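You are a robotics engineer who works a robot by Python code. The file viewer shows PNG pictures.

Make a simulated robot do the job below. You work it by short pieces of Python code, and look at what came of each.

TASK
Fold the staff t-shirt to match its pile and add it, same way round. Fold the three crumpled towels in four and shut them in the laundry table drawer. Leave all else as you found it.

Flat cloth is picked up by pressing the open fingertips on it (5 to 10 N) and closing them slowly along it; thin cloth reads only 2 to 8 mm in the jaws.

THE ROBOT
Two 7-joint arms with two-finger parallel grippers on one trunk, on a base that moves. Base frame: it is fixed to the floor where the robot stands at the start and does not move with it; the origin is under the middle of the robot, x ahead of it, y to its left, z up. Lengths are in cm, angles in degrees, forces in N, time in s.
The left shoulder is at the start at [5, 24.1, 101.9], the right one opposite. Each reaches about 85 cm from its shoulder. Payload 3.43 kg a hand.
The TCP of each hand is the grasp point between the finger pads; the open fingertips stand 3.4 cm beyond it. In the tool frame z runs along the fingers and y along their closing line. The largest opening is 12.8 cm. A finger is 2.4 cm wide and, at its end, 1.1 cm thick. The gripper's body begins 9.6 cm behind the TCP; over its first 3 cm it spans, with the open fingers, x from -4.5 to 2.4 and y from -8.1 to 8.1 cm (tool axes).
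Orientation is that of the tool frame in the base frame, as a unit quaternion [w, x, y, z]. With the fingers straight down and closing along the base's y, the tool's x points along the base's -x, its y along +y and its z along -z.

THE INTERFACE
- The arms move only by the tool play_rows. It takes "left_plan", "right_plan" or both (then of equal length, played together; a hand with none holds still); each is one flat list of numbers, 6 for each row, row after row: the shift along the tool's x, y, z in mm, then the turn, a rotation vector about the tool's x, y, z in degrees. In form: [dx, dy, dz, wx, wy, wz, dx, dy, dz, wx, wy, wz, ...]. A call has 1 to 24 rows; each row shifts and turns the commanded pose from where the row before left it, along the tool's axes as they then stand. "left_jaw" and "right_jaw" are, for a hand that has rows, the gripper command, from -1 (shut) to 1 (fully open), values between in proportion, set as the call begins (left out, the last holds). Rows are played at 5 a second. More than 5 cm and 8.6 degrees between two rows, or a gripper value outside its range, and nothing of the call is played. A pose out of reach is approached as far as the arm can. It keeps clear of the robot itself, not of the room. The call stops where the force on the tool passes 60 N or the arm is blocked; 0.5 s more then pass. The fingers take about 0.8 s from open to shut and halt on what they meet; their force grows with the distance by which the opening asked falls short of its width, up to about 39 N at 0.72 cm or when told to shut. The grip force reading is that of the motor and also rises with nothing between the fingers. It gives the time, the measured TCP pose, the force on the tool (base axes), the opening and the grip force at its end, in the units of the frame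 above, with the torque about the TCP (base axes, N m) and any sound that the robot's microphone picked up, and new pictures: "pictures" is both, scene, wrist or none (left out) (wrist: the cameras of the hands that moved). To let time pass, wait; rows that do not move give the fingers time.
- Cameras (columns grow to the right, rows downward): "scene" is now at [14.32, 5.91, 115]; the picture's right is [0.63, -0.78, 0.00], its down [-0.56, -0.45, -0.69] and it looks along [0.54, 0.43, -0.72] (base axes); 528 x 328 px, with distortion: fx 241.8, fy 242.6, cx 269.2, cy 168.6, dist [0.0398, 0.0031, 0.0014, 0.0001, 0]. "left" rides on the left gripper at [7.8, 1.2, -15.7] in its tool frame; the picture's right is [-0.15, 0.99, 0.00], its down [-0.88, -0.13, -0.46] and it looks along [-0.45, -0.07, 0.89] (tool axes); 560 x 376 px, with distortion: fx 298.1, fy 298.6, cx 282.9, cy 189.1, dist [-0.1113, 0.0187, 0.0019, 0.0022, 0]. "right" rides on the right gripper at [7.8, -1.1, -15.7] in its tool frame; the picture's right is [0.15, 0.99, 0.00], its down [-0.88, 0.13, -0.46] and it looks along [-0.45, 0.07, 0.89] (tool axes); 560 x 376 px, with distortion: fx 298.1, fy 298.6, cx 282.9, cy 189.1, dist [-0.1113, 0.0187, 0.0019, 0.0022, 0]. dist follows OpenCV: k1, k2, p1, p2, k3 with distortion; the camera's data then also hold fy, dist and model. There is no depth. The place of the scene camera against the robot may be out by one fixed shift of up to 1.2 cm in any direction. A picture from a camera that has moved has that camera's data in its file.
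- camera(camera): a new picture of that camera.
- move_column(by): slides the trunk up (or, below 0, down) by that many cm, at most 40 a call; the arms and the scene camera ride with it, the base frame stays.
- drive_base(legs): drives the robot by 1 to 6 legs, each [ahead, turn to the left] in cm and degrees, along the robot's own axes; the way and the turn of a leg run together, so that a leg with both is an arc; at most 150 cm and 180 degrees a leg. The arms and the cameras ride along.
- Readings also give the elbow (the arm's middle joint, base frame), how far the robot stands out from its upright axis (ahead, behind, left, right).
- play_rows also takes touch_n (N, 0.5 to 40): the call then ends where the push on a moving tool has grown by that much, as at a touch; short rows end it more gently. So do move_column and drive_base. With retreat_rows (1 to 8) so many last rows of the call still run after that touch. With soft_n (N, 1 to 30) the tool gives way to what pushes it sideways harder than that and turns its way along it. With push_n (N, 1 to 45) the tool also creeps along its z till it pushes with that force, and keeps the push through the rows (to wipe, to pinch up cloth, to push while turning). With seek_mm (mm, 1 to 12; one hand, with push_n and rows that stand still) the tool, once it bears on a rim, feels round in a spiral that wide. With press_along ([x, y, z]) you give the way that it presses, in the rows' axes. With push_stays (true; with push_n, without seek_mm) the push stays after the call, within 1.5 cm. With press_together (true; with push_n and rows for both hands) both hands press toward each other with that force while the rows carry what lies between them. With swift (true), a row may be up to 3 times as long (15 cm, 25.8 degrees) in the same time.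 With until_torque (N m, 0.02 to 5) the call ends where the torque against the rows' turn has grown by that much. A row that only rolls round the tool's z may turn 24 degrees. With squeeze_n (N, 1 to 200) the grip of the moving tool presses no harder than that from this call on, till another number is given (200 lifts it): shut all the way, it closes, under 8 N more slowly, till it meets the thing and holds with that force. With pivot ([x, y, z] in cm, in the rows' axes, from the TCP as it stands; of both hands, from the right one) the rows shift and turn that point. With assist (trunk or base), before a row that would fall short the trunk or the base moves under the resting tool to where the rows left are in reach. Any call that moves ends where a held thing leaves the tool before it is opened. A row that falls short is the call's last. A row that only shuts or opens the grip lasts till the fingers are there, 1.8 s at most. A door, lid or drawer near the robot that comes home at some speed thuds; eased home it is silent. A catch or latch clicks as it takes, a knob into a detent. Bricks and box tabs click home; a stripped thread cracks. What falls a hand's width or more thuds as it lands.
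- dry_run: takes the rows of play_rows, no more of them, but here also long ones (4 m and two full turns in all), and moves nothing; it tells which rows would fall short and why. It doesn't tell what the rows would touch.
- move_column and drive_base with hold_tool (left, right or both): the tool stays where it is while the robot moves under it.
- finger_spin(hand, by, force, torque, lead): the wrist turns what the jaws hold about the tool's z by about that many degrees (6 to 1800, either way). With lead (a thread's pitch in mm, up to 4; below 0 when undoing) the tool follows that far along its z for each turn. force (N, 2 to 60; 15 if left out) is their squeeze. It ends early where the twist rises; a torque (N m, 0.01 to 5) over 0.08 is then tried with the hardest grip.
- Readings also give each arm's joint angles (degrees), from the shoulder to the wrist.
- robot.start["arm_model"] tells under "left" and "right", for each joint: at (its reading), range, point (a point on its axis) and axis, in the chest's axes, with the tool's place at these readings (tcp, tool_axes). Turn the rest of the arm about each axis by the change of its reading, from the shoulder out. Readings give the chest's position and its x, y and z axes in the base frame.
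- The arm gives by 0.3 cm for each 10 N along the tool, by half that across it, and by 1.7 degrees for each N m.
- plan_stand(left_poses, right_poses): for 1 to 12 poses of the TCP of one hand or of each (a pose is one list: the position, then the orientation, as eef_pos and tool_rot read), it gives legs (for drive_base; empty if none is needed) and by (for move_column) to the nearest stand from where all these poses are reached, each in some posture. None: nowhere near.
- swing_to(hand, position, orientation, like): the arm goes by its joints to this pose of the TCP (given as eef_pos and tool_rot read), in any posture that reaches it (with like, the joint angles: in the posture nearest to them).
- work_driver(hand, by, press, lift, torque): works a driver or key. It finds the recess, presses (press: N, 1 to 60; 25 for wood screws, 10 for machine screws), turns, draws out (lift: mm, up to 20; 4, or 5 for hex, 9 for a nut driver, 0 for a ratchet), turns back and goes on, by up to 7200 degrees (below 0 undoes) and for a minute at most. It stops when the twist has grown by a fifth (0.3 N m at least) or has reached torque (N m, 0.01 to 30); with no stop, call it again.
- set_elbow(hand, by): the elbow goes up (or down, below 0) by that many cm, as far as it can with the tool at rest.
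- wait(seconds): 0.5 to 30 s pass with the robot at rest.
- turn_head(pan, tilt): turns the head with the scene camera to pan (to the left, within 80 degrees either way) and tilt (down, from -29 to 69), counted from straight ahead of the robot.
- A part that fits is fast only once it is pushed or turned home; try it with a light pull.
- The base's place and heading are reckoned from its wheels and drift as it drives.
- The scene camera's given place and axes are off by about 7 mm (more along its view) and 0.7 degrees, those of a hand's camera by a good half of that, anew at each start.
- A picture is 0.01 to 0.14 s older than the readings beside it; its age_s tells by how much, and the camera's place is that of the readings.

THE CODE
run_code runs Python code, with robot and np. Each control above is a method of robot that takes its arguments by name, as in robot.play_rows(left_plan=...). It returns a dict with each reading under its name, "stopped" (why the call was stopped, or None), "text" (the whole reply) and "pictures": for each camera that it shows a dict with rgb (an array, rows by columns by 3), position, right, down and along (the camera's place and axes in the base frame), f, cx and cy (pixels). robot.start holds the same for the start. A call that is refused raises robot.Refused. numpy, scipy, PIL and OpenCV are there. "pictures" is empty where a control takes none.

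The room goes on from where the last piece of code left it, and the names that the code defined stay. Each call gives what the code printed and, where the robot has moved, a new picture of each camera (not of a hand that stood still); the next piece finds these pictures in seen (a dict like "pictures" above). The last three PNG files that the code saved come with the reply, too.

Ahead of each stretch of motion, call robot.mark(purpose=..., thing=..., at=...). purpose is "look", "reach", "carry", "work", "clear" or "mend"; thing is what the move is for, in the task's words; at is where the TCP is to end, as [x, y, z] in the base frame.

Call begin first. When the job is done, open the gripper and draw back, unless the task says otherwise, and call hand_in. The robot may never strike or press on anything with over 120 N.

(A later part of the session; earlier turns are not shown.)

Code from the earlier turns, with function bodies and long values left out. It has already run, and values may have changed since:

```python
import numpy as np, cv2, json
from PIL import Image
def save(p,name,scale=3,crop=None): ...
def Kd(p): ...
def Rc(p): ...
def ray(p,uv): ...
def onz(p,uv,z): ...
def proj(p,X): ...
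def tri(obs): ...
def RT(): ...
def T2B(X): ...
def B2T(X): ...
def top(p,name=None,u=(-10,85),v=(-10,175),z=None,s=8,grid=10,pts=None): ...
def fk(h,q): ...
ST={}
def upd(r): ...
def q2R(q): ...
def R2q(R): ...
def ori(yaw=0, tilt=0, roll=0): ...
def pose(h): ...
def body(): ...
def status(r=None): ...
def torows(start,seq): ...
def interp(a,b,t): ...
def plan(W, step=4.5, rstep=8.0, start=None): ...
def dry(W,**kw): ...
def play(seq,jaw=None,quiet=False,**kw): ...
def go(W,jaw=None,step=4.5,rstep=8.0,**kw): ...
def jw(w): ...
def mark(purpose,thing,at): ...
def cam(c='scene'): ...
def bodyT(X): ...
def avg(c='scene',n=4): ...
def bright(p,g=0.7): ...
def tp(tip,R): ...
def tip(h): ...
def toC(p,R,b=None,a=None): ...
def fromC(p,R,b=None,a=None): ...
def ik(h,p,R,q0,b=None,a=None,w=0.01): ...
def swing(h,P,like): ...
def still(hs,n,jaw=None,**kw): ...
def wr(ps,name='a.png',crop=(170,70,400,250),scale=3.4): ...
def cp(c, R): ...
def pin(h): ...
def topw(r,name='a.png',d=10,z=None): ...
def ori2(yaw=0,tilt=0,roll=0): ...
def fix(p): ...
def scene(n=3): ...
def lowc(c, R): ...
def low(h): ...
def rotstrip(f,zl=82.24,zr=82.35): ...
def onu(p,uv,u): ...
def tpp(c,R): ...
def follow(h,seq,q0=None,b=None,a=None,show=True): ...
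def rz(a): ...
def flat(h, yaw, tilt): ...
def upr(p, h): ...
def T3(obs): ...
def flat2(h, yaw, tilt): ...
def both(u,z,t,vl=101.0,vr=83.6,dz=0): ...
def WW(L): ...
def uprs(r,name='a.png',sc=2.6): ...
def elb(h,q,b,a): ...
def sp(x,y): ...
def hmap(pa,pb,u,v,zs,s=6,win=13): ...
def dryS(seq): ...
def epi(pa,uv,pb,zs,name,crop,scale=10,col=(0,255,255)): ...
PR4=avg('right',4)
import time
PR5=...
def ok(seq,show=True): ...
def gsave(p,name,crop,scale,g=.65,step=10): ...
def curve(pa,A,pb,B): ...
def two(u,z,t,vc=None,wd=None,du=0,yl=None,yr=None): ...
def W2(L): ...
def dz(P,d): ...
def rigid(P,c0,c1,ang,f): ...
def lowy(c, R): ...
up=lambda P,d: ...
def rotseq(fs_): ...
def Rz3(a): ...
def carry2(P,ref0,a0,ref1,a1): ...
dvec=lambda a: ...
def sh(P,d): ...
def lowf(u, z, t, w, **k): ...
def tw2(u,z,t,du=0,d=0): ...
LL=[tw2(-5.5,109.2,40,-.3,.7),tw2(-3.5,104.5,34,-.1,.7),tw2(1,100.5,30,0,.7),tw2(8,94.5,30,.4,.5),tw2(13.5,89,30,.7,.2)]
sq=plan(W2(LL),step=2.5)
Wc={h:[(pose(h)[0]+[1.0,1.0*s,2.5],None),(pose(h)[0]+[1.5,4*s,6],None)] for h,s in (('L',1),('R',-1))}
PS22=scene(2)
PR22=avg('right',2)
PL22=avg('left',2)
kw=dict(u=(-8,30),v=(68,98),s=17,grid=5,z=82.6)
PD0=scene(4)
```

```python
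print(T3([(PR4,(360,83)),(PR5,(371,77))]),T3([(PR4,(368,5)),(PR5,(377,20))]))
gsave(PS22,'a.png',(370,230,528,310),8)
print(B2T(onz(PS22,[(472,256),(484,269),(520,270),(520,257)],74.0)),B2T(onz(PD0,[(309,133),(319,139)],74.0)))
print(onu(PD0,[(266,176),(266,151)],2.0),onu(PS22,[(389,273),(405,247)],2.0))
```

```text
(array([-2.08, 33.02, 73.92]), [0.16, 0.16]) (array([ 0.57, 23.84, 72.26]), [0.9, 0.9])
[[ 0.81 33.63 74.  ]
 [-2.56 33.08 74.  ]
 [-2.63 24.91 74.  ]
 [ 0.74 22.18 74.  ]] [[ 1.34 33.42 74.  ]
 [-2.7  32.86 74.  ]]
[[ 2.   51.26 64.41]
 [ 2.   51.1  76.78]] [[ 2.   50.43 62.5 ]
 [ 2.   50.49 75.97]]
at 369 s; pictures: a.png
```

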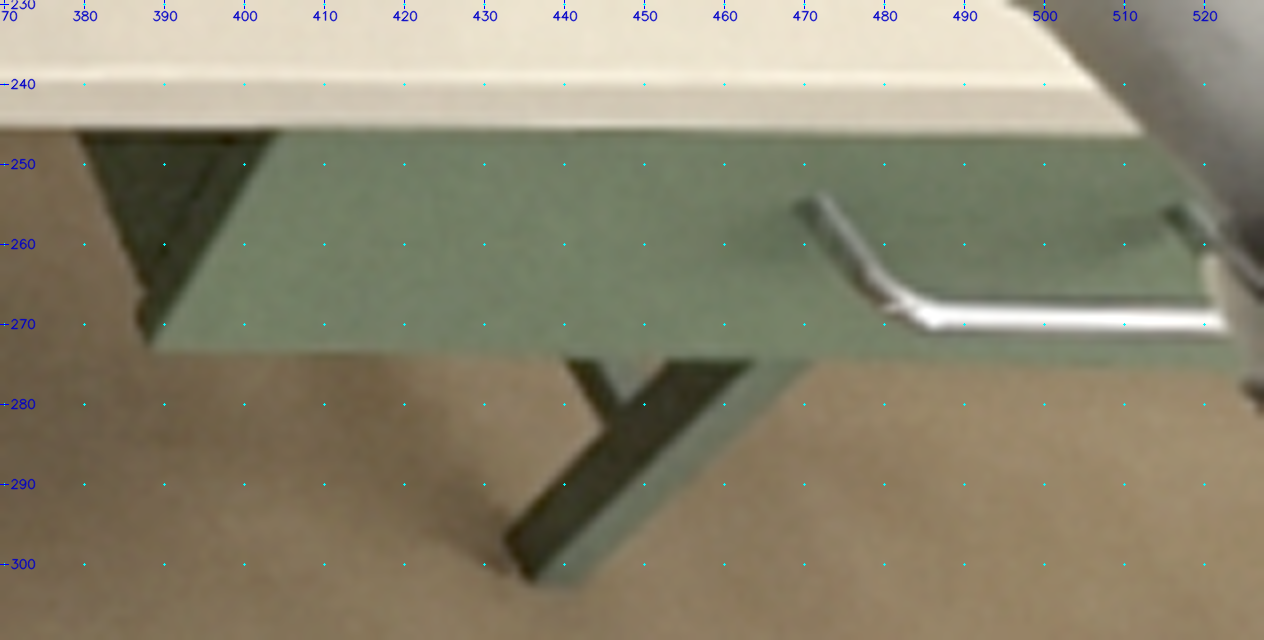

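```python
RH=flat('R',-12,72);bar=np.array([-2.6,28.2,73.9])
preH=tp(bar-4.0*RH[:,2],RH)
RLs=pose('L')[1]
def lowcorner(c,R,w=0):
    return (np.array(c,float)-3.4*R[:,2]+np.sign(R[2,0])*1.2*R[:,0]+np.sign(R[2,1])*(1.1+w/2)*R[:,1],R)
S0=lowcorner([9.5,81.5,82.6],RLs)
pr=pose('R')
W={'L':[up(S0,3.0),S0,sh(S0,[-2.3,0,0]),sh(S0,[-2.3,3,6])],
   'R':[(np.array([6,52,93.]),interp(pr,preH,.4)[1]),(np.array([-2,44,90.]),interp(pr,preH,.65)[1]),(np.array([-8,37,84.]),interp(pr,preH,.85)[1]),preH]}
sq=plan(W,step=[4,3,3,3]);print(len(sq['L']),[len(plan({'L':W['L'][:k],'R':W['R'][:k]},step=[4,3,3,3][:k])['L']) for k in (1,2,3)])
print(follow('R',sq['R'],show=False))
if ok(sq):
    mark('reach','drawer handle',preH[0])
    r=play(sq,jaw={'L':-1,'R':jw(4)},pictures='none')
    PH1=avg('right',3);PD1=scene(2);gsave(PH1,'a.png',(140,40,440,280),4);save(bright(PD1,.8),'b.png',2)
```

```text
18 [6, 10, 14]
(array([-32.16,  39.52,  15.48,  86.59,  11.67,   7.28, -56.85]), 0.030004249676530124)
DRY(18): every row is in reach
t=373.2 body [-50.16  87.43 118.01] hd -0.9
 L [ 6.53 84.7  92.34] z[ 0.41 -0.37 -0.83] y[0.9  0.   0.44] F[ 1.28 -2.04 -3.4 ] w0.00 g29.0 q[ 59  16 -59  90  48 -77 -34]
 R [-9.49 29.79 75.99] z[ 0.93 -0.2  -0.31] y[-0.3   0.07 -0.95] F[ 2.4  4.3 -4.4] w3.98 g0.1 q[ -9  77 -52  86 -77 -45  74]
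 left joints allow a turn about the tool's z of: [150.0, -200.0] | right joints allow a turn about the tool's z of: [100.0, -240.0]
at 373 s; pictures: scene, right, left, a.png, b.png
```

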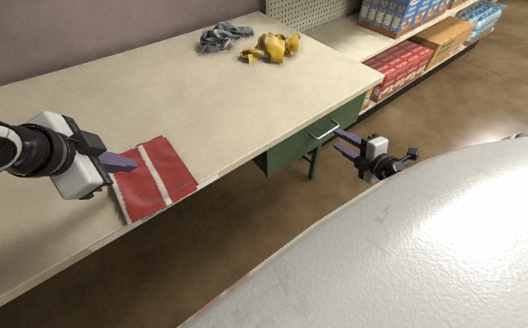

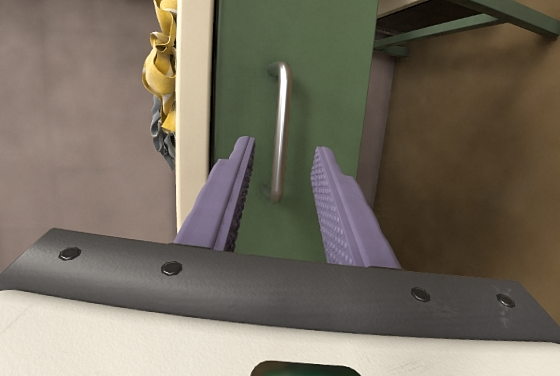

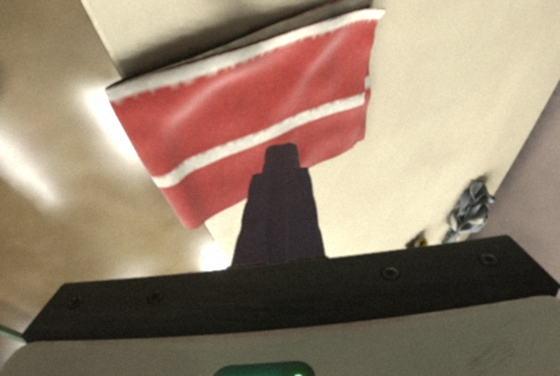

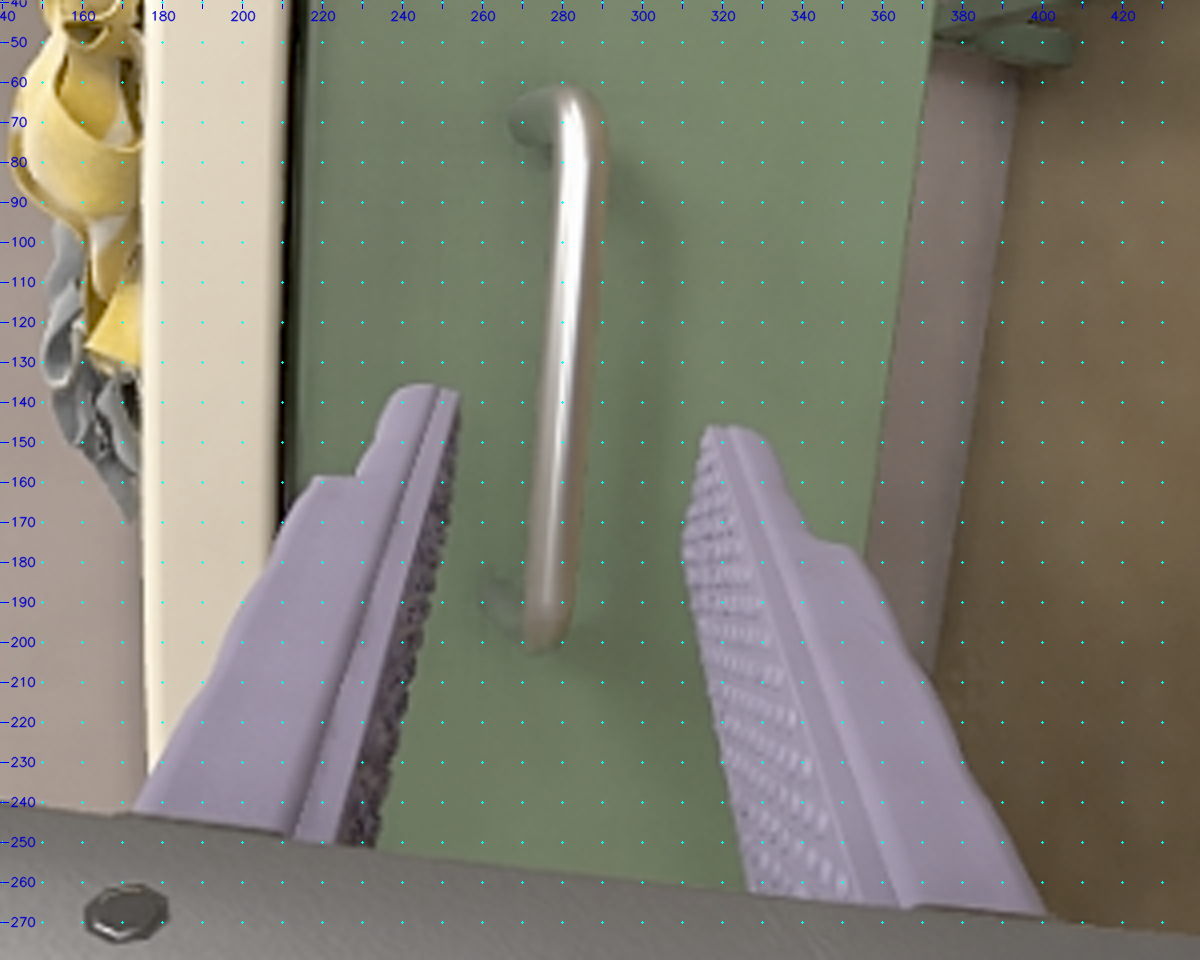

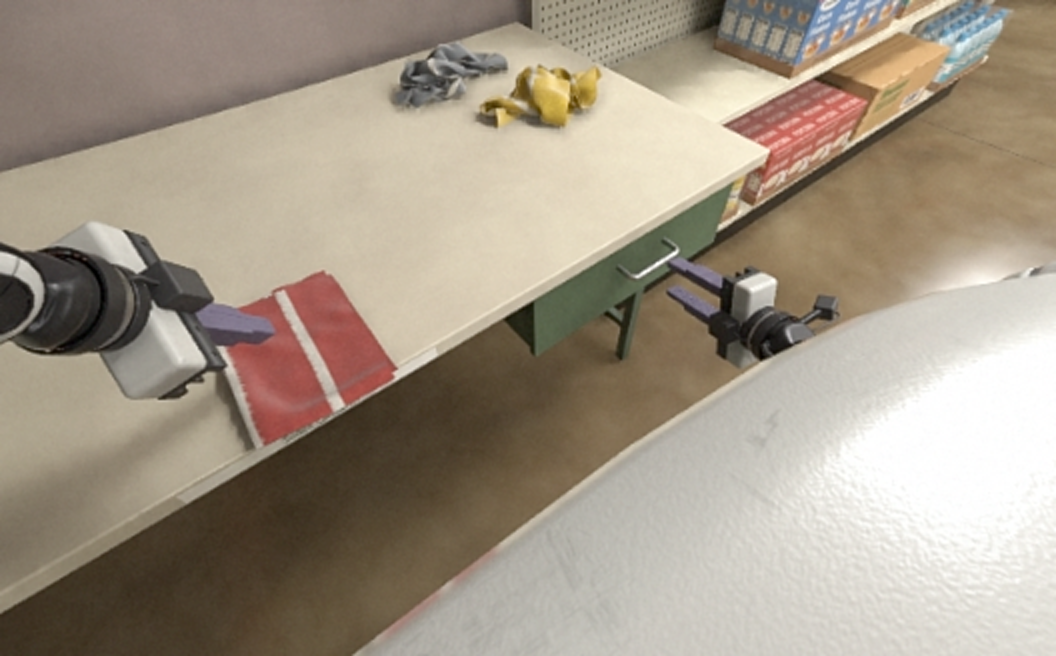

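```python
print(T3([(PH1,(276,197)),(PD1,(318,138.5))]),T3([(PH1,(284,66)),(PD1,(339,125))]))
G=tp(bar+[0.2,-.2,0.15]+1.7*RH[:,2],RH)
pull=plan({'R':[G,sh(G,[-30,0,0])]},step=3)
print(follow('R',pull['R'],show=False))
if ok(pull):
    r=go({'R':[G]},step=2,touch_n=10,pictures='none')
    r=still('R',4,jaw=-1,squeeze_n=200,pictures='none')
    mark('work','laundry table drawer',G[0]+[-28,0,0])
    if 0.6<ST['right_gripper_width']<1.6:
        r=go({'R':[sh(pose('R'),[-8,0,0])]},step=1.2,soft_n=8,pictures='none')
        PD2=scene(2);save(bright(PD2,.8),'b.png',2)
```

```text
(array([-2.18, 32.73, 73.84]), [0.01, 0.01]) (array([-1.98, 22.13, 73.77]), [0.2, 0.2])
(array([-33.68,  79.26, -68.07,  83.3 , -83.04, -84.27,  89.05]), 0.00755919419420857)
DRY(12): every row is in reach
t=376.0 body [-50.16  87.43 118.01] hd -0.9
 L [ 6.54 84.67 92.34] z[ 0.41 -0.37 -0.83] y[0.9  0.   0.44] F[ 1.32 -2.26 -3.3 ] w0.00 g29.2 q[ 59  16 -59  90  48 -77 -34]
 R [-4.   28.3  74.57] z[ 0.93 -0.2  -0.31] y[-0.3   0.07 -0.95] F[ 2.94  3.31 -6.1 ] w3.98 g0.0 q[  1  69 -50  74 -84 -34  77]
 right joints allow a turn about the tool's z of: [90.0, -250.0]
t=377.3 body [-50.16  87.43 118.01] hd -0.9
 L [ 6.56 84.65 92.33] z[ 0.41 -0.37 -0.83] y[ 0.9  -0.    0.44] F[ 1.31 -1.94 -2.7 ] w0.00 g29.3 q[ 59  16 -59  90  48 -77 -34]
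 R [-4.06 28.32 74.42] z[ 0.93 -0.2  -0.31] y[-0.31  0.04 -0.95] F[-0.1  4.3 -6.4] w1.16 g38.6 q[  1  69 -50  74 -84 -35  76]
 right joints allow a turn about the tool's z of: [90.0, -250.0]
t=379.1 body [-50.16  87.43 118.01] hd -0.9
 L [ 6.67 84.61 92.25] z[ 0.41 -0.37 -0.83] y[0.9  0.   0.44] F[ 1.85 -0.43 -1.3 ] w0.00 g28.8 q[ 59  16 -59  90  48 -77 -34]
 R [-11.06  28.33  74.41] z[ 0.93 -0.2  -0.3 ] y[-0.3   0.04 -0.95] F[ 19.01   3.43 -11.4 ] w1.16 g39.3 q[-10  75 -52  81 -82 -47  78]
 right joints allow a turn about the tool's z of: [90.0, -250.0]
at 379 s; pictures: scene, right, b.png
```

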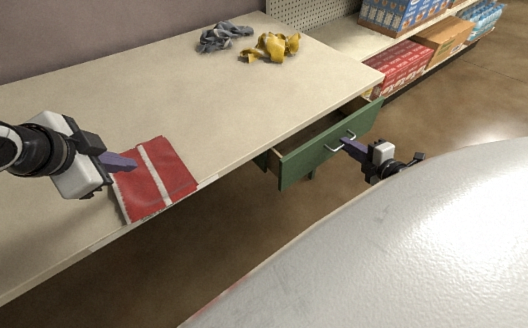

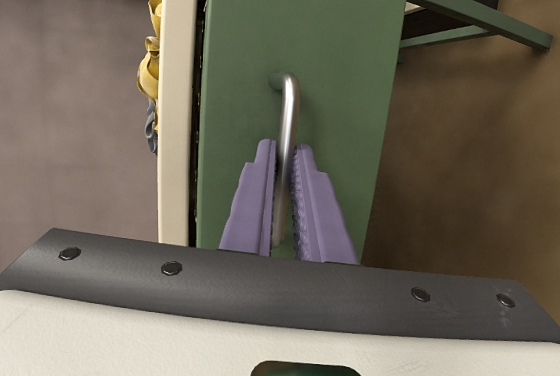

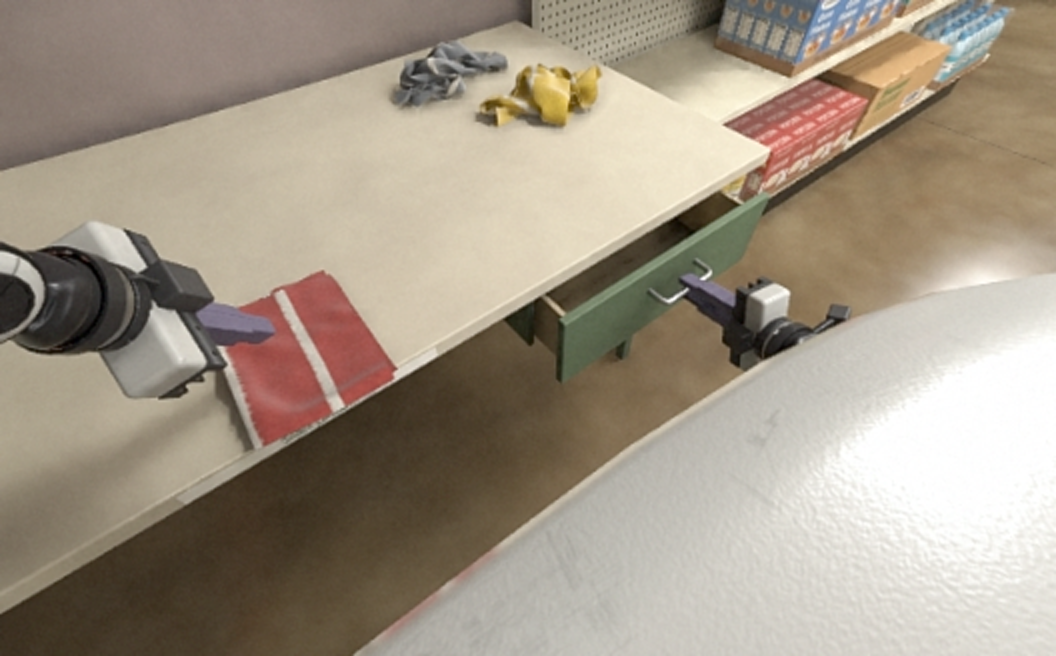

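```python
r=go({'R':[sh(pose('R'),[-14,0,0])]},step=2,soft_n=8,pictures='none')
if not r['stopped']:
    s2=plan({'R':[sh(pose('R'),[-11,0,0])]},step=1)
    if ok(s2): r=play(s2,touch_n=14,pictures='none')
PD2=scene(3);gsave(PD2,'b.png',(150,20,528,290),3.5,g=.7,step=20)
```

```text
t=381.0 body [-50.16  87.43 118.01] hd -0.9
 L [ 6.65 84.6  92.26] z[ 0.41 -0.37 -0.83] y[0.9  0.   0.44] F[ 2.12 -0.93 -1.  ] w0.00 g29.0 q[ 59  16 -59  90  48 -77 -34]
 R [-25.02  28.36  74.42] z[ 0.93 -0.2  -0.3 ] y[-0.3   0.   -0.95] F[ 18.02   2.16 -10.2 ] w1.07 g39.3 q[-28  80 -60  86 -82 -71  82]
 right joints allow a turn about the tool's z of: [90.0, -250.0]
DRY(11): every row is in reach
t=385.8 body [-50.16  87.43 118.01] hd -0.9
 L [ 6.65 84.6  92.26] z[ 0.41 -0.37 -0.83] y[0.9  0.   0.44] F[ 2.15 -0.83 -0.9 ] w0.00 g28.9 q[ 59  16 -59  90  48 -77 -34]
 R [-35.8   28.39  74.42] z[ 0.93 -0.2  -0.3 ] y[-0.3   0.   -0.95] F[ 20.33   5.45 -11.7 ] w1.07 g38.8 q[-38  77 -66  81 -84 -87  87]
 right joints allow a turn about the tool's z of: [80.0, -260.0]
at 386 s; pictures: scene, right, b.png
```

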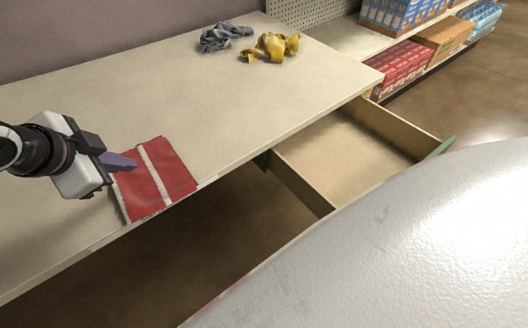

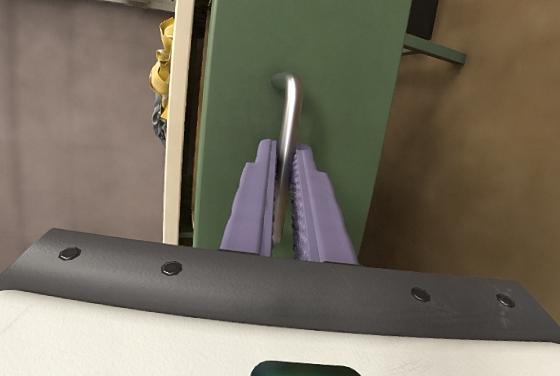

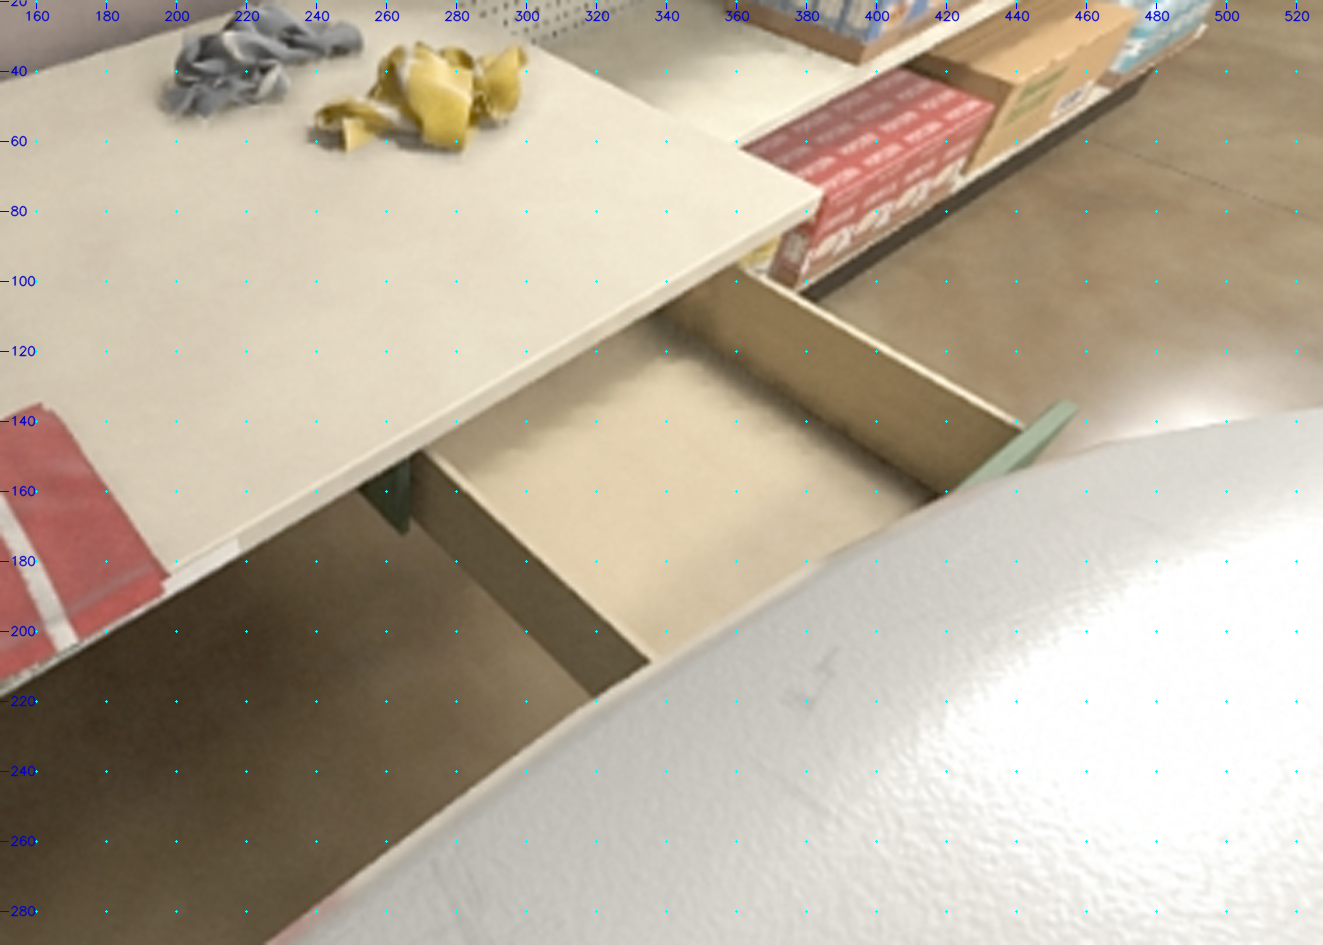

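```python
for z in (74,75,76,77,78):
    print(z,B2T(onz(PD2,[(273,150.5),(335,207),(362,97),(441,142)],z)).round(1).tolist())
for z in (65,66,67,68,69):
    print(z,B2T(onz(PD2,[(345,114),(417,161),(268,170),(319,218)],z)).round(1).tolist())
print(B2T(onz(PD2,[(453,134),(457,137)],78.8)))
print(B2T(onz(PD2,[(384,74)],82)))
print(robot.start['text'])
```

```text
74 [[2.8, 47.7, 74.0], [-22.7, 47.6, 74.0], [2.7, 4.2, 74.0], [-27.6, 4.2, 74.0]]
75 [[2.1, 48.3, 75.0], [-22.9, 48.2, 75.0], [2.0, 5.6, 75.0], [-27.8, 5.5, 75.0]]
76 [[1.4, 48.9, 76.0], [-23.2, 48.8, 76.0], [1.3, 6.9, 76.0], [-27.9, 6.9, 76.0]]
77 [[0.7, 49.5, 77.0], [-23.4, 49.4, 77.0], [0.7, 8.3, 77.0], [-28.1, 8.2, 77.0]]
78 [[0.0, 50.0, 78.0], [-23.6, 50.0, 78.0], [-0.0, 9.7, 78.0], [-28.2, 9.6, 78.0]]
65 [[6.1, 6.5, 65.0], [-25.9, 6.8, 65.0], [3.2, 49.4, 65.0], [-20.0, 48.8, 65.0]]
66 [[5.4, 7.7, 66.0], [-26.0, 7.9, 66.0], [2.6, 49.9, 66.0], [-20.3, 49.3, 66.0]]
67 [[4.8, 8.8, 67.0], [-26.2, 9.1, 67.0], [2.0, 50.4, 67.0], [-20.5, 49.8, 67.0]]
68 [[4.1, 9.9, 68.0], [-26.4, 10.2, 68.0], [1.4, 50.8, 68.0], [-20.8, 50.3, 68.0]]
69 [[3.5, 11.1, 69.0], [-26.5, 11.3, 69.0], [0.8, 51.3, 69.0], [-21.0, 50.7, 69.0]]
[[-28.83   4.93  78.8 ]
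 [-30.15   5.29  78.8 ]]
[[ 0.77 -1.58 82.  ]]
time_s: 0.0
left_eef_pos: [35.0, 47.61, 92.56]
left_tool_rot: [0.001, -0.001, 1.0, 0.001]
left_ft_force: [0.0, 0.0, 0.0]
left_wrist_torque: [0.0, 0.0, 0.0]
left_gripper_width: 12.8
left_grip_force: 0.1
left_joint angles: [7.6, 112.6, 0.7, 104.2, 113.7, -92.5, 13.5]
left_elbow: [5.4, 52.7, 114.0]
right_eef_pos: [48.54, 3.14, 91.57]
right_tool_rot: [0.0, 0.001, 1.0, 0.0]
right_ft_force: [0.0, 0.0, 0.0]
right_wrist_torque: [0.0, 0.0, 0.0]
right_gripper_width: 12.8
right_grip_force: 0.1
right_joint angles: [106.6, 2.0, -89.4, 67.1, -75.1, 97.5, -113.8]
right_elbow: [34.8, -23.2, 110.8]
trunk travel left (down, up): [-19.0, 21.1]
robot x, y, heading: [-0.03, 0.16, -0.3]
stands out: [53.0, 28.0, 59.0, 30.0]
chest position: [0.0, 0.0, 101.88]
chest axes: [[1.0, 0.0, 0.0], [0.0, 1.0, 0.0], [0.0, 0.0, 1.0]]
head pan, tilt: [38.9, 46.4]
at 386 s; pictures: none, as the robot has not moved
```

```python
s2=plan({'R':[sh(pose('R'),[-8,0,0])]},step=1)
if ok(s2): r=play(s2,touch_n=10,pictures='none')
print(r['text'])
```

```text
DRY(8): every row is in reach
t=387.7 body [-50.18  87.42 118.02] hd -1.0
 L [ 6.52 84.66 92.31] z[ 0.41 -0.37 -0.83] y[0.9  0.   0.44] F[ 2.17  0.31 -1.7 ] w0.00 g29.1 q[ 59  16 -59  90  48 -77 -34]
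 R [-37.87  28.38  74.48] z[ 0.93 -0.2  -0.3 ] y[-0.3  -0.   -0.95] F[ 2.39  2.12 -5.3 ] w1.07 g38.9 q[-39  76 -67  79 -85 -89  87]
 STOPPED: stopped in row 4 (right hand): the force on the tool changed by as much as was asked; the commanded pose now lies on the row's line, as far along as the tool got
 right joints allow a turn about the tool's z of: [80.0, -260.0] | stopped in row 4 (right hand): the force on the tool changed by as much as was asked; the commanded pose now lies on the row's line, as far along as the tool got
time_s: 387.7
left_eef_pos: [39.34, 90.72, 92.31]
left_tool_rot: [0.281, 0.608, 0.739, 0.067]
left_ft_force: [2.0, 0.9, -1.7]
left_wrist_torque: [-0.2, 0.02, -0.2]
left_gripper_width: 0.0
left_grip_force: 29.1
left_joint angles: [58.8, 15.7, -58.8, 90.3, 47.5, -77.2, -34.1]
left_elbow: [6.3, 115.8, 103.2]
right_eef_pos: [12.42, 24.29, 74.48]
right_tool_rot: [-0.422, 0.607, -0.529, 0.417]
right_ft_force: [1.7, 2.7, -5.3]
right_wrist_torque: [-0.2, -0.81, -0.71]
right_gripper_width: 1.07
right_grip_force: 38.9
right_joint angles: [-39.2, 75.9, -66.6, 79.2, -84.9, -89.1, 87.4]
right_elbow: [-2.0, 25.8, 110.3]
right joints allow a turn about the tool's z of: [80.0, -260.0]
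trunk travel left (down, up): [-35.1, 5.0]
robot x, y, heading: [-15.88, 77.55, 15.2]
stands out: [59.0, 28.0, 38.0, 66.0]
chest position: [-15.92, 77.64, 118.02]
chest axes: [[0.9645, 0.2641, 0.0], [-0.2641, 0.9645, 0.0004], [0.0001, -0.0004, 1.0]]
head pan, tilt: [-37.9, 51.9]
stopped in row 4 (right hand): the force on the tool changed by as much as was asked; the commanded pose now lies on the row's line, as far along as the tool got
at 388 s; pictures: scene, right
```

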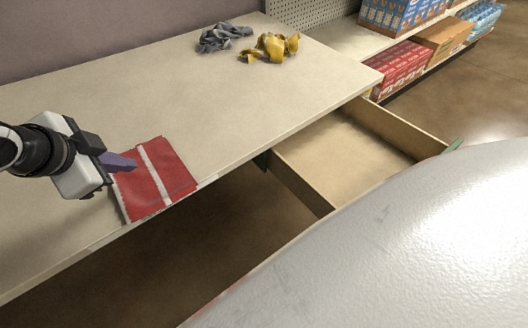

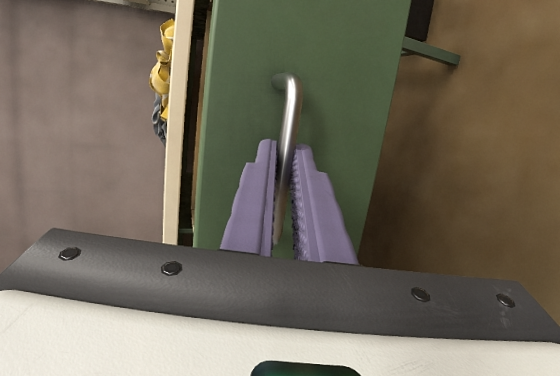

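```python
mark('clear','drawer handle',pose('R')[0]+[-4,0,1.3])
r=still('R',2,jaw=jw(4.4),pictures='none')
pr=pose('R');RC=flat2('R',6,95)
preC=tp([-8,80.7,81.5],RC)
S0=lowcorner([10.0,81.5,82.9],RLs)
pl=pose('L')
Wr=[(pr[0]-3.6*pr[1][:,2],pr[1]),(np.array([-36,31,87.]),flat('R',-10,60)),(np.array([-18,47,93.]),flat('R',0,62)),(np.array([-11,68,88.]),flat2('R',6,82)),preC]
sr=plan({'R':Wr},step=[2,4.5,4.5,4.5,4])['R'];n=len(sr)
sl=[interp(pl,S0,min(1,(i+1)/(n-2))) for i in range(n)]
sq={'L':sl,'R':sr}
print(follow('R',sr,show=False))
if ok(sq):
    mark('reach','folded red towel',preC[0])
    r=play(sq,pictures='none')
    r=upd(robot.turn_head(pan=-10,tilt=44))
    r=go({'L':[sh(pose('L'),[0,0,-1.6])]},step=.4,touch_n=5,pictures='none')
    print(tip('L'))
```

```text
t=388.6 body [-50.16  87.43 118.01] hd -0.9
 L [ 6.55 84.62 92.3 ] z[ 0.41 -0.37 -0.83] y[0.9  0.   0.44] F[ 2.3  1.1 -2.2] w0.00 g28.4 q[ 59  16 -59  90  47 -77 -34]
 R [-37.82  28.57  74.61] z[ 0.93 -0.2  -0.3 ] y[-0.3   0.02 -0.95] F[ 3.11  3.89 -5.2 ] w4.37 g0.1 q[-40  76 -67  80 -84 -89  88]
 right joints allow a turn about the tool's z of: [80.0, -260.0]
(array([  -8.53,   22.07,  -59.54,   98.44, -102.56,  -57.13,   20.75]), 1.4283878873710263)
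DRY(21): right hand would fall short: row 12, 13, 20, 21 (row 12: joint 4 at its end (1 is at the shoulder); short by 3.9 cm and 3.0 degrees; the last pose is in reach with the trunk moved by -10.0 cm; with assist the robot looks for a place from which the rows are in reach)
at 389 s; pictures: scene, right
```

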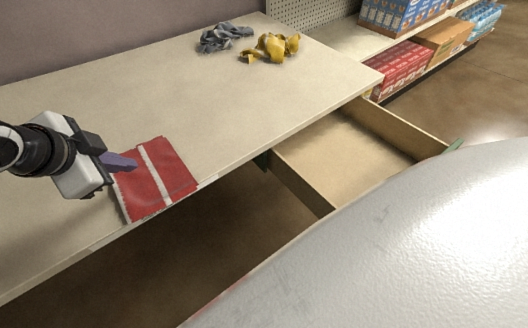

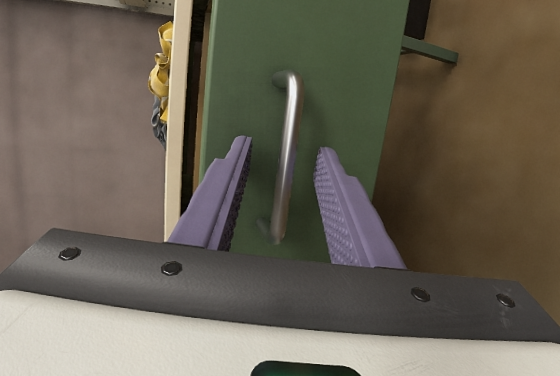

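```python
best=None
for yw in (12,18,25):
    RC=flat2('R',yw,95);preC=tp([-6,81.2-5.5*np.tan(np.radians(yw)),81.5],RC)
    Wr=[(pr[0]-3.6*pr[1][:,2],pr[1]),tp([-37,30,86],flat('R',-10,72)),tp([-20,38,88.5],flat('R',0,76)),tp([-8,54,88.5],flat('R',12,80)),tp([-6,70,85],flat2('R',yw,88)),preC]
    sr=plan({'R':Wr},step=[2,4.5,4.5,4.5,4.5,4])['R'];n=len(sr)
    sq={'L':[interp(pl,S0,min(1,(i+1)/(n-2))) for i in range(n)],'R':sr}
    print(yw,follow('R',sr,show=False))
    if ok(sq): best=sq;break
if best:
    mark('reach','folded red towel',preC[0])
    r=play(best,pictures='none')
    r=upd(robot.turn_head(pan=-10,tilt=44))
    r=go({'L':[sh(pose('L'),[0,0,-1.6])]},step=.4,touch_n=5,pictures='none')
    print(tip('L'))
```

```text
12 (array([  -6.61,   26.56,  -56.89,   99.47, -102.99,  -49.3 ,   25.57]), 0.010874538360538937)
DRY(22): every row is in reach
t=393.6 body [-50.16  87.43 118.03] hd -0.9
 L [ 9.34 81.64 86.66] z[ 0.41 -0.37 -0.83] y[0.9  0.   0.44] F[ 2.2  0.4 -1.5] w0.00 g28.8 q[ 57   9 -62  76  44 -68 -38]
 R [-9.5  79.42 81.29] z[0.97 0.21 0.09] y[ 0.09 -0.   -1.  ] F[ 1.92  5.17 -4.8 ] w4.37 g0.1 q[  -7   27  -57  100 -104  -49   26]
 left joints allow a turn about the tool's z of: [150.0, -180.0] | right joints allow a turn about the tool's z of: [140.0, -40.0]
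t=396.2 body [-50.16  87.43 118.02] hd -0.9
 L [ 9.37 81.63 86.03] z[ 0.41 -0.37 -0.83] y[0.9  0.   0.44] F[2.31 0.06 0.4 ] w0.00 g28.6 q[ 57   8 -62  75  44 -67 -39]
 R [-9.51 79.39 81.28] z[0.97 0.21 0.09] y[ 0.09  0.   -1.  ] F[ 1.7   5.13 -5.1 ] w4.37 g0.0 q[  -7   27  -57  100 -104  -49   26]
 STOPPED: stopped in row 4 (left hand): the force on the tool changed by as much as was asked; the commanded pose now lies on the row's line, as far along as the tool got
 left joints allow a turn about the tool's z of: [150.0, -180.0] | stopped in row 4 (left hand): the force on the tool changed by as much as was asked; the commanded pose now lies on the row's line, as far along as the tool got
[10.76 80.36 83.2 ]
at 396 s; pictures: scene, right, left
```

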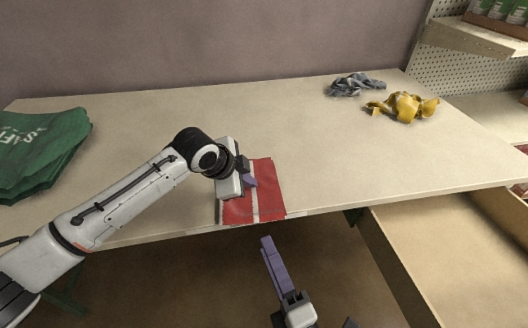

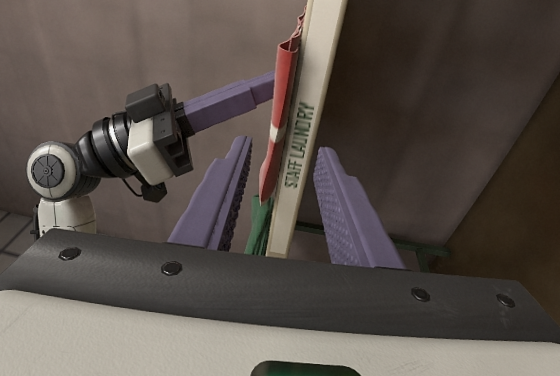

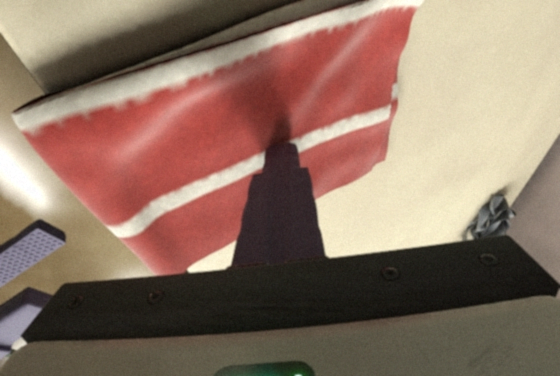

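```python
RC=flat2('R',10,90)
r=go({'R':[tp([-2.5,80.9,82.8],RC),tp([-0.65,81.2,83.4],RC)]},step=2,pictures='none',quiet=True)
mark('work','folded red towel',pose('L')[0]+[-3.2,0,0])
pl=pose('L')
r=go({'L':[sh(pl,[-.3,0,-.15]),sh(pl,[-3.3,0,-.15])]},step=.8,pictures='none')
PR23=avg('right',2);PS23=scene(2)
gsave(PR23,'a.png',(200,20,380,230),4.5);gsave(PS23,'b.png',(190,140,330,280),6)
```

```text
t=398.9 body [-50.16  87.43 118.03] hd -0.9
 L [ 6.15 81.78 85.98] z[ 0.41 -0.37 -0.83] y[0.9  0.   0.44] F[ 4.28 -0.31  3.3 ] w0.00 g28.9 q[ 54  12 -63  84  41 -70 -33]
 R [-4.03 80.6  83.42] z[ 0.98  0.17 -0.  ] y[-0.  0. -1.] F[ 2.3  3.6 -4.3] w4.37 g0.0 q[ -4  20 -50 103 -87 -41   9]
 left joints allow a turn about the tool's z of: [180.0, -180.0]
at 399 s; pictures: scene, right, left, a.png, b.png
```

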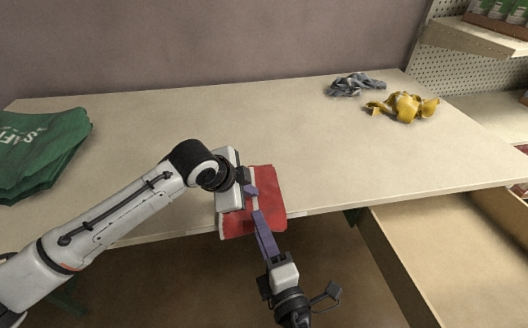

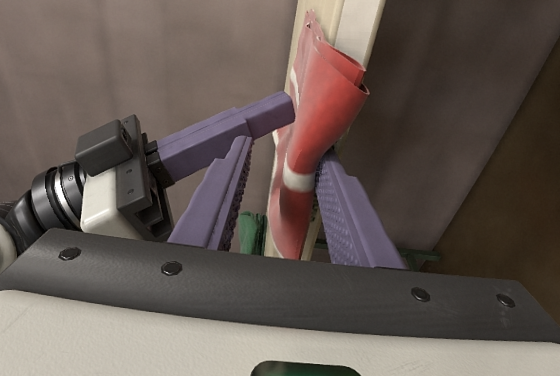

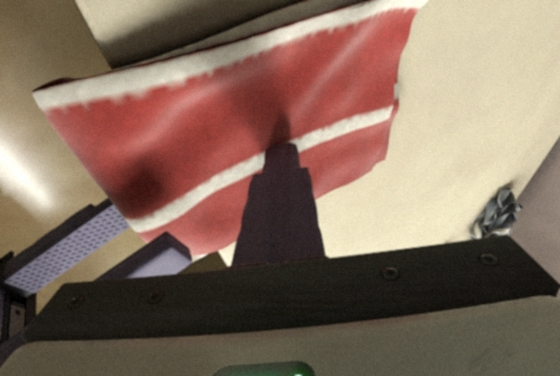

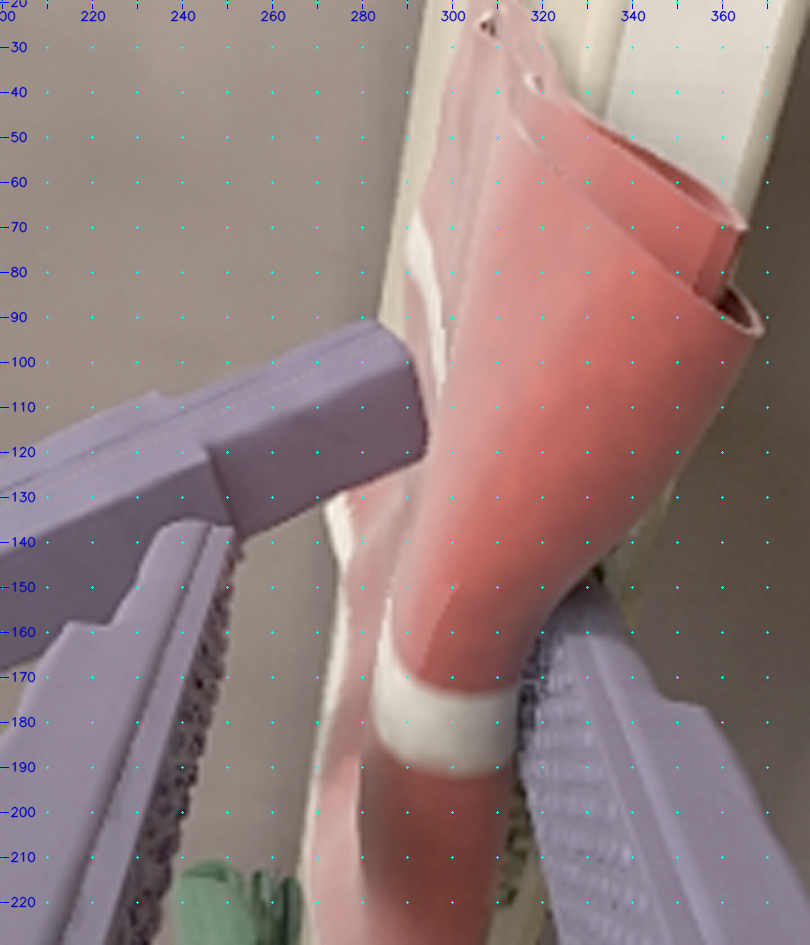

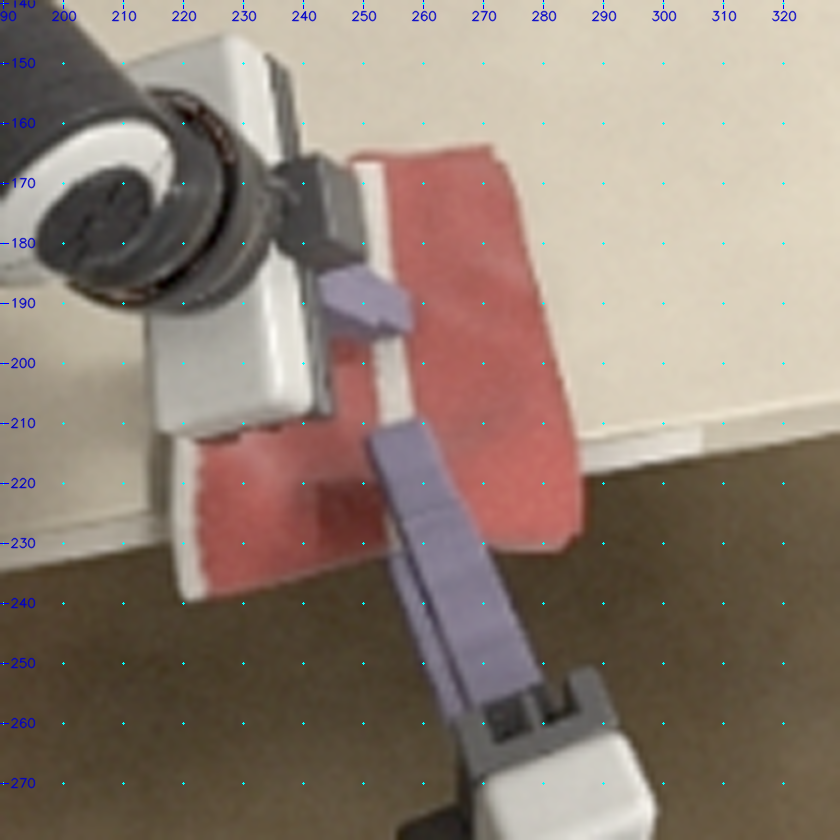

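```python
pl,pr=pose('L'),pose('R');n=11
Lend=tp([8,100,98],flat2('L',-22,26))
sq={'L':[sh(pl,[0,.3*i,1.0*i]) for i in (1,2,3)]+[interp(sh(pl,[0,.9,3]),Lend,(i+1)/(n-3)) for i in range(n-3)],'R':[sh(pr,[0,0,-1.1*min(1,max(0,(i-1)/8))]) for i in range(1,n+1)]}
if ok(sq):
    r=play(sq,jaw={'R':-1},squeeze_n=16,pictures='none')
    if ST['right_grip_force']<8: r=still('R',2,jaw=-1,pictures='none')
    PR23=avg('right',2);gsave(PR23,'a.png',(200,20,380,230),4)
    Wc=[tp([1,81,89],flat2('R',8,82)),tp([6,79,99],flat('R',0,68)),tp([9,72,107],flat('R',-12,55))]
    Wd=[tp([4,45,107],flat('R',-45,45)),tp([-10,22,100],flat('R',-75,35)),tp([-15,12.5,89],flat('R',-80,30)),tp([-15,31.5,67.9],flat('R',-80,28))]
    s2=plan({'R':Wc+Wd});print(follow('R',s2['R'],show=False));ok(s2)
```

```text
DRY(11): every row is in reach
t=401.5 body [-50.16  87.43 118.03] hd -0.9
 L [  6.57 101.25 100.73] z[ 0.4  -0.37 -0.83] y[0.9  0.   0.44] F[ 1.91 -2.01 -1.5 ] w0.00 g28.8 q[ 61  38 -45 101  66 -85 -46]
 R [-3.97 80.56 82.27] z[0.98 0.17 0.  ] y[ 0.  0. -1.] F[ 1.94  3.81 -4.7 ] w0.48 g1.9 q[ -4  20 -50 100 -89 -41  12]
 left joints allow a turn about the tool's z of: [130.0, -240.0] | right joints allow a turn about the tool's z of: [160.0, -180.0]
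t=402.5 body [-50.16  87.43 118.03] hd -0.9
 L [  6.58 101.2  100.7 ] z[ 0.4  -0.37 -0.84] y[0.9  0.   0.43] F[ 1.85 -1.89 -1.3 ] w0.00 g28.8 q[ 61  38 -45 101  66 -85 -46]
 R [-3.98 80.57 82.29] z[0.98 0.18 0.  ] y[ 0.  0. -1.] F[ 2.02  4.1  -4.7 ] w0.36 g16.5 q[ -4  20 -50 100 -89 -41  12]
 right joints allow a turn about the tool's z of: [160.0, -180.0]
(array([ 18.84, -13.05,  54.43,  97.64, -34.42, -72.22, -65.28]), 0.02206333584219026)
DRY(31): every row is in reach
at 403 s; pictures: scene, right, left, a.png
```

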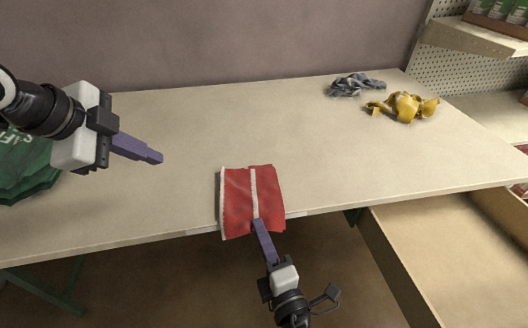

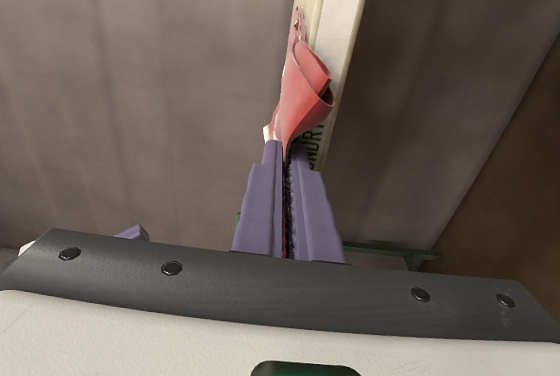

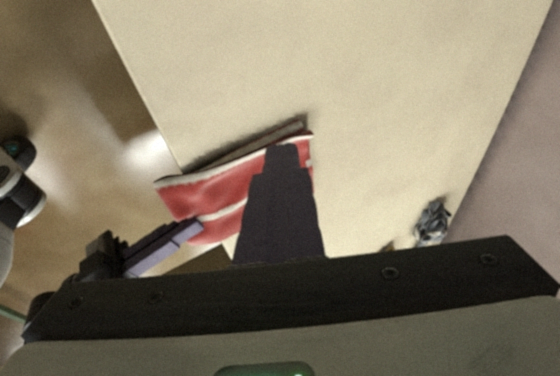

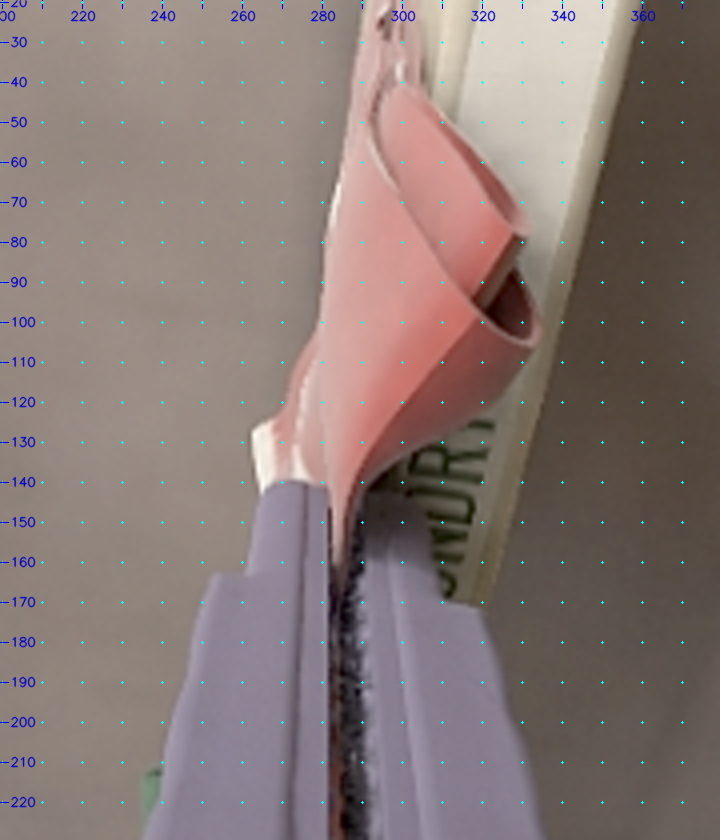

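```python
RP=lambda yaw,t,y0=10:Rz3(yaw)@flat2('R',y0,t)
Wc=[tp([1,81,89],RP(0,82)),tp([6,80,99],RP(-4,66)),tp([9,73,107],RP(-18,52)),tp([5,48,107],RP(-52,42)),tp([-9,25,103],RP(-82,34))]
Wd=[tp([-15,13,89],RP(-90,30)),tp([-15,31.5,67.9],RP(-90,28))]
s2=plan({'R':Wc+Wd});print(follow('R',s2['R'],show=False))
if ok(s2):
    mark('carry','folded red towel',[-15,33,71])
    r=go({'R':Wc},step=[2.5,3,3.5,3.5,3],pictures='none')
    r=upd(robot.turn_head(pan=-32,tilt=44));time.sleep(1)
    PS24=scene(2);PR24=avg('right',2);gsave(PS24,'a.png',(200,0,528,260),4,g=.75,step=20)
```

```text
(array([ 23.21, -18.25,  64.82, 101.19, -30.6 , -64.95, -68.11]), 0.05602271307590676)
DRY(32): every row is in reach
t=409.2 body [-50.16  87.43 117.94] hd -0.9
 L [  6.59 101.22 100.73] z[ 0.4  -0.37 -0.84] y[0.9  0.   0.43] F[ 0.72  0.31 -1.4 ] w0.00 g28.9 q[ 61  38 -45 101  66 -85 -46]
 R [-10.06  26.79 105.8 ] z[ 0.25 -0.52 -0.82] y[-0.11  0.82 -0.56] F[ 0.56  2.65 -2.4 ] w0.36 g16.5 q[  63    0   50  108  -54 -101  -94]
 right joints allow a turn about the tool's z of: [280.0, -90.0]
at 413 s; pictures: scene, right, a.png
```

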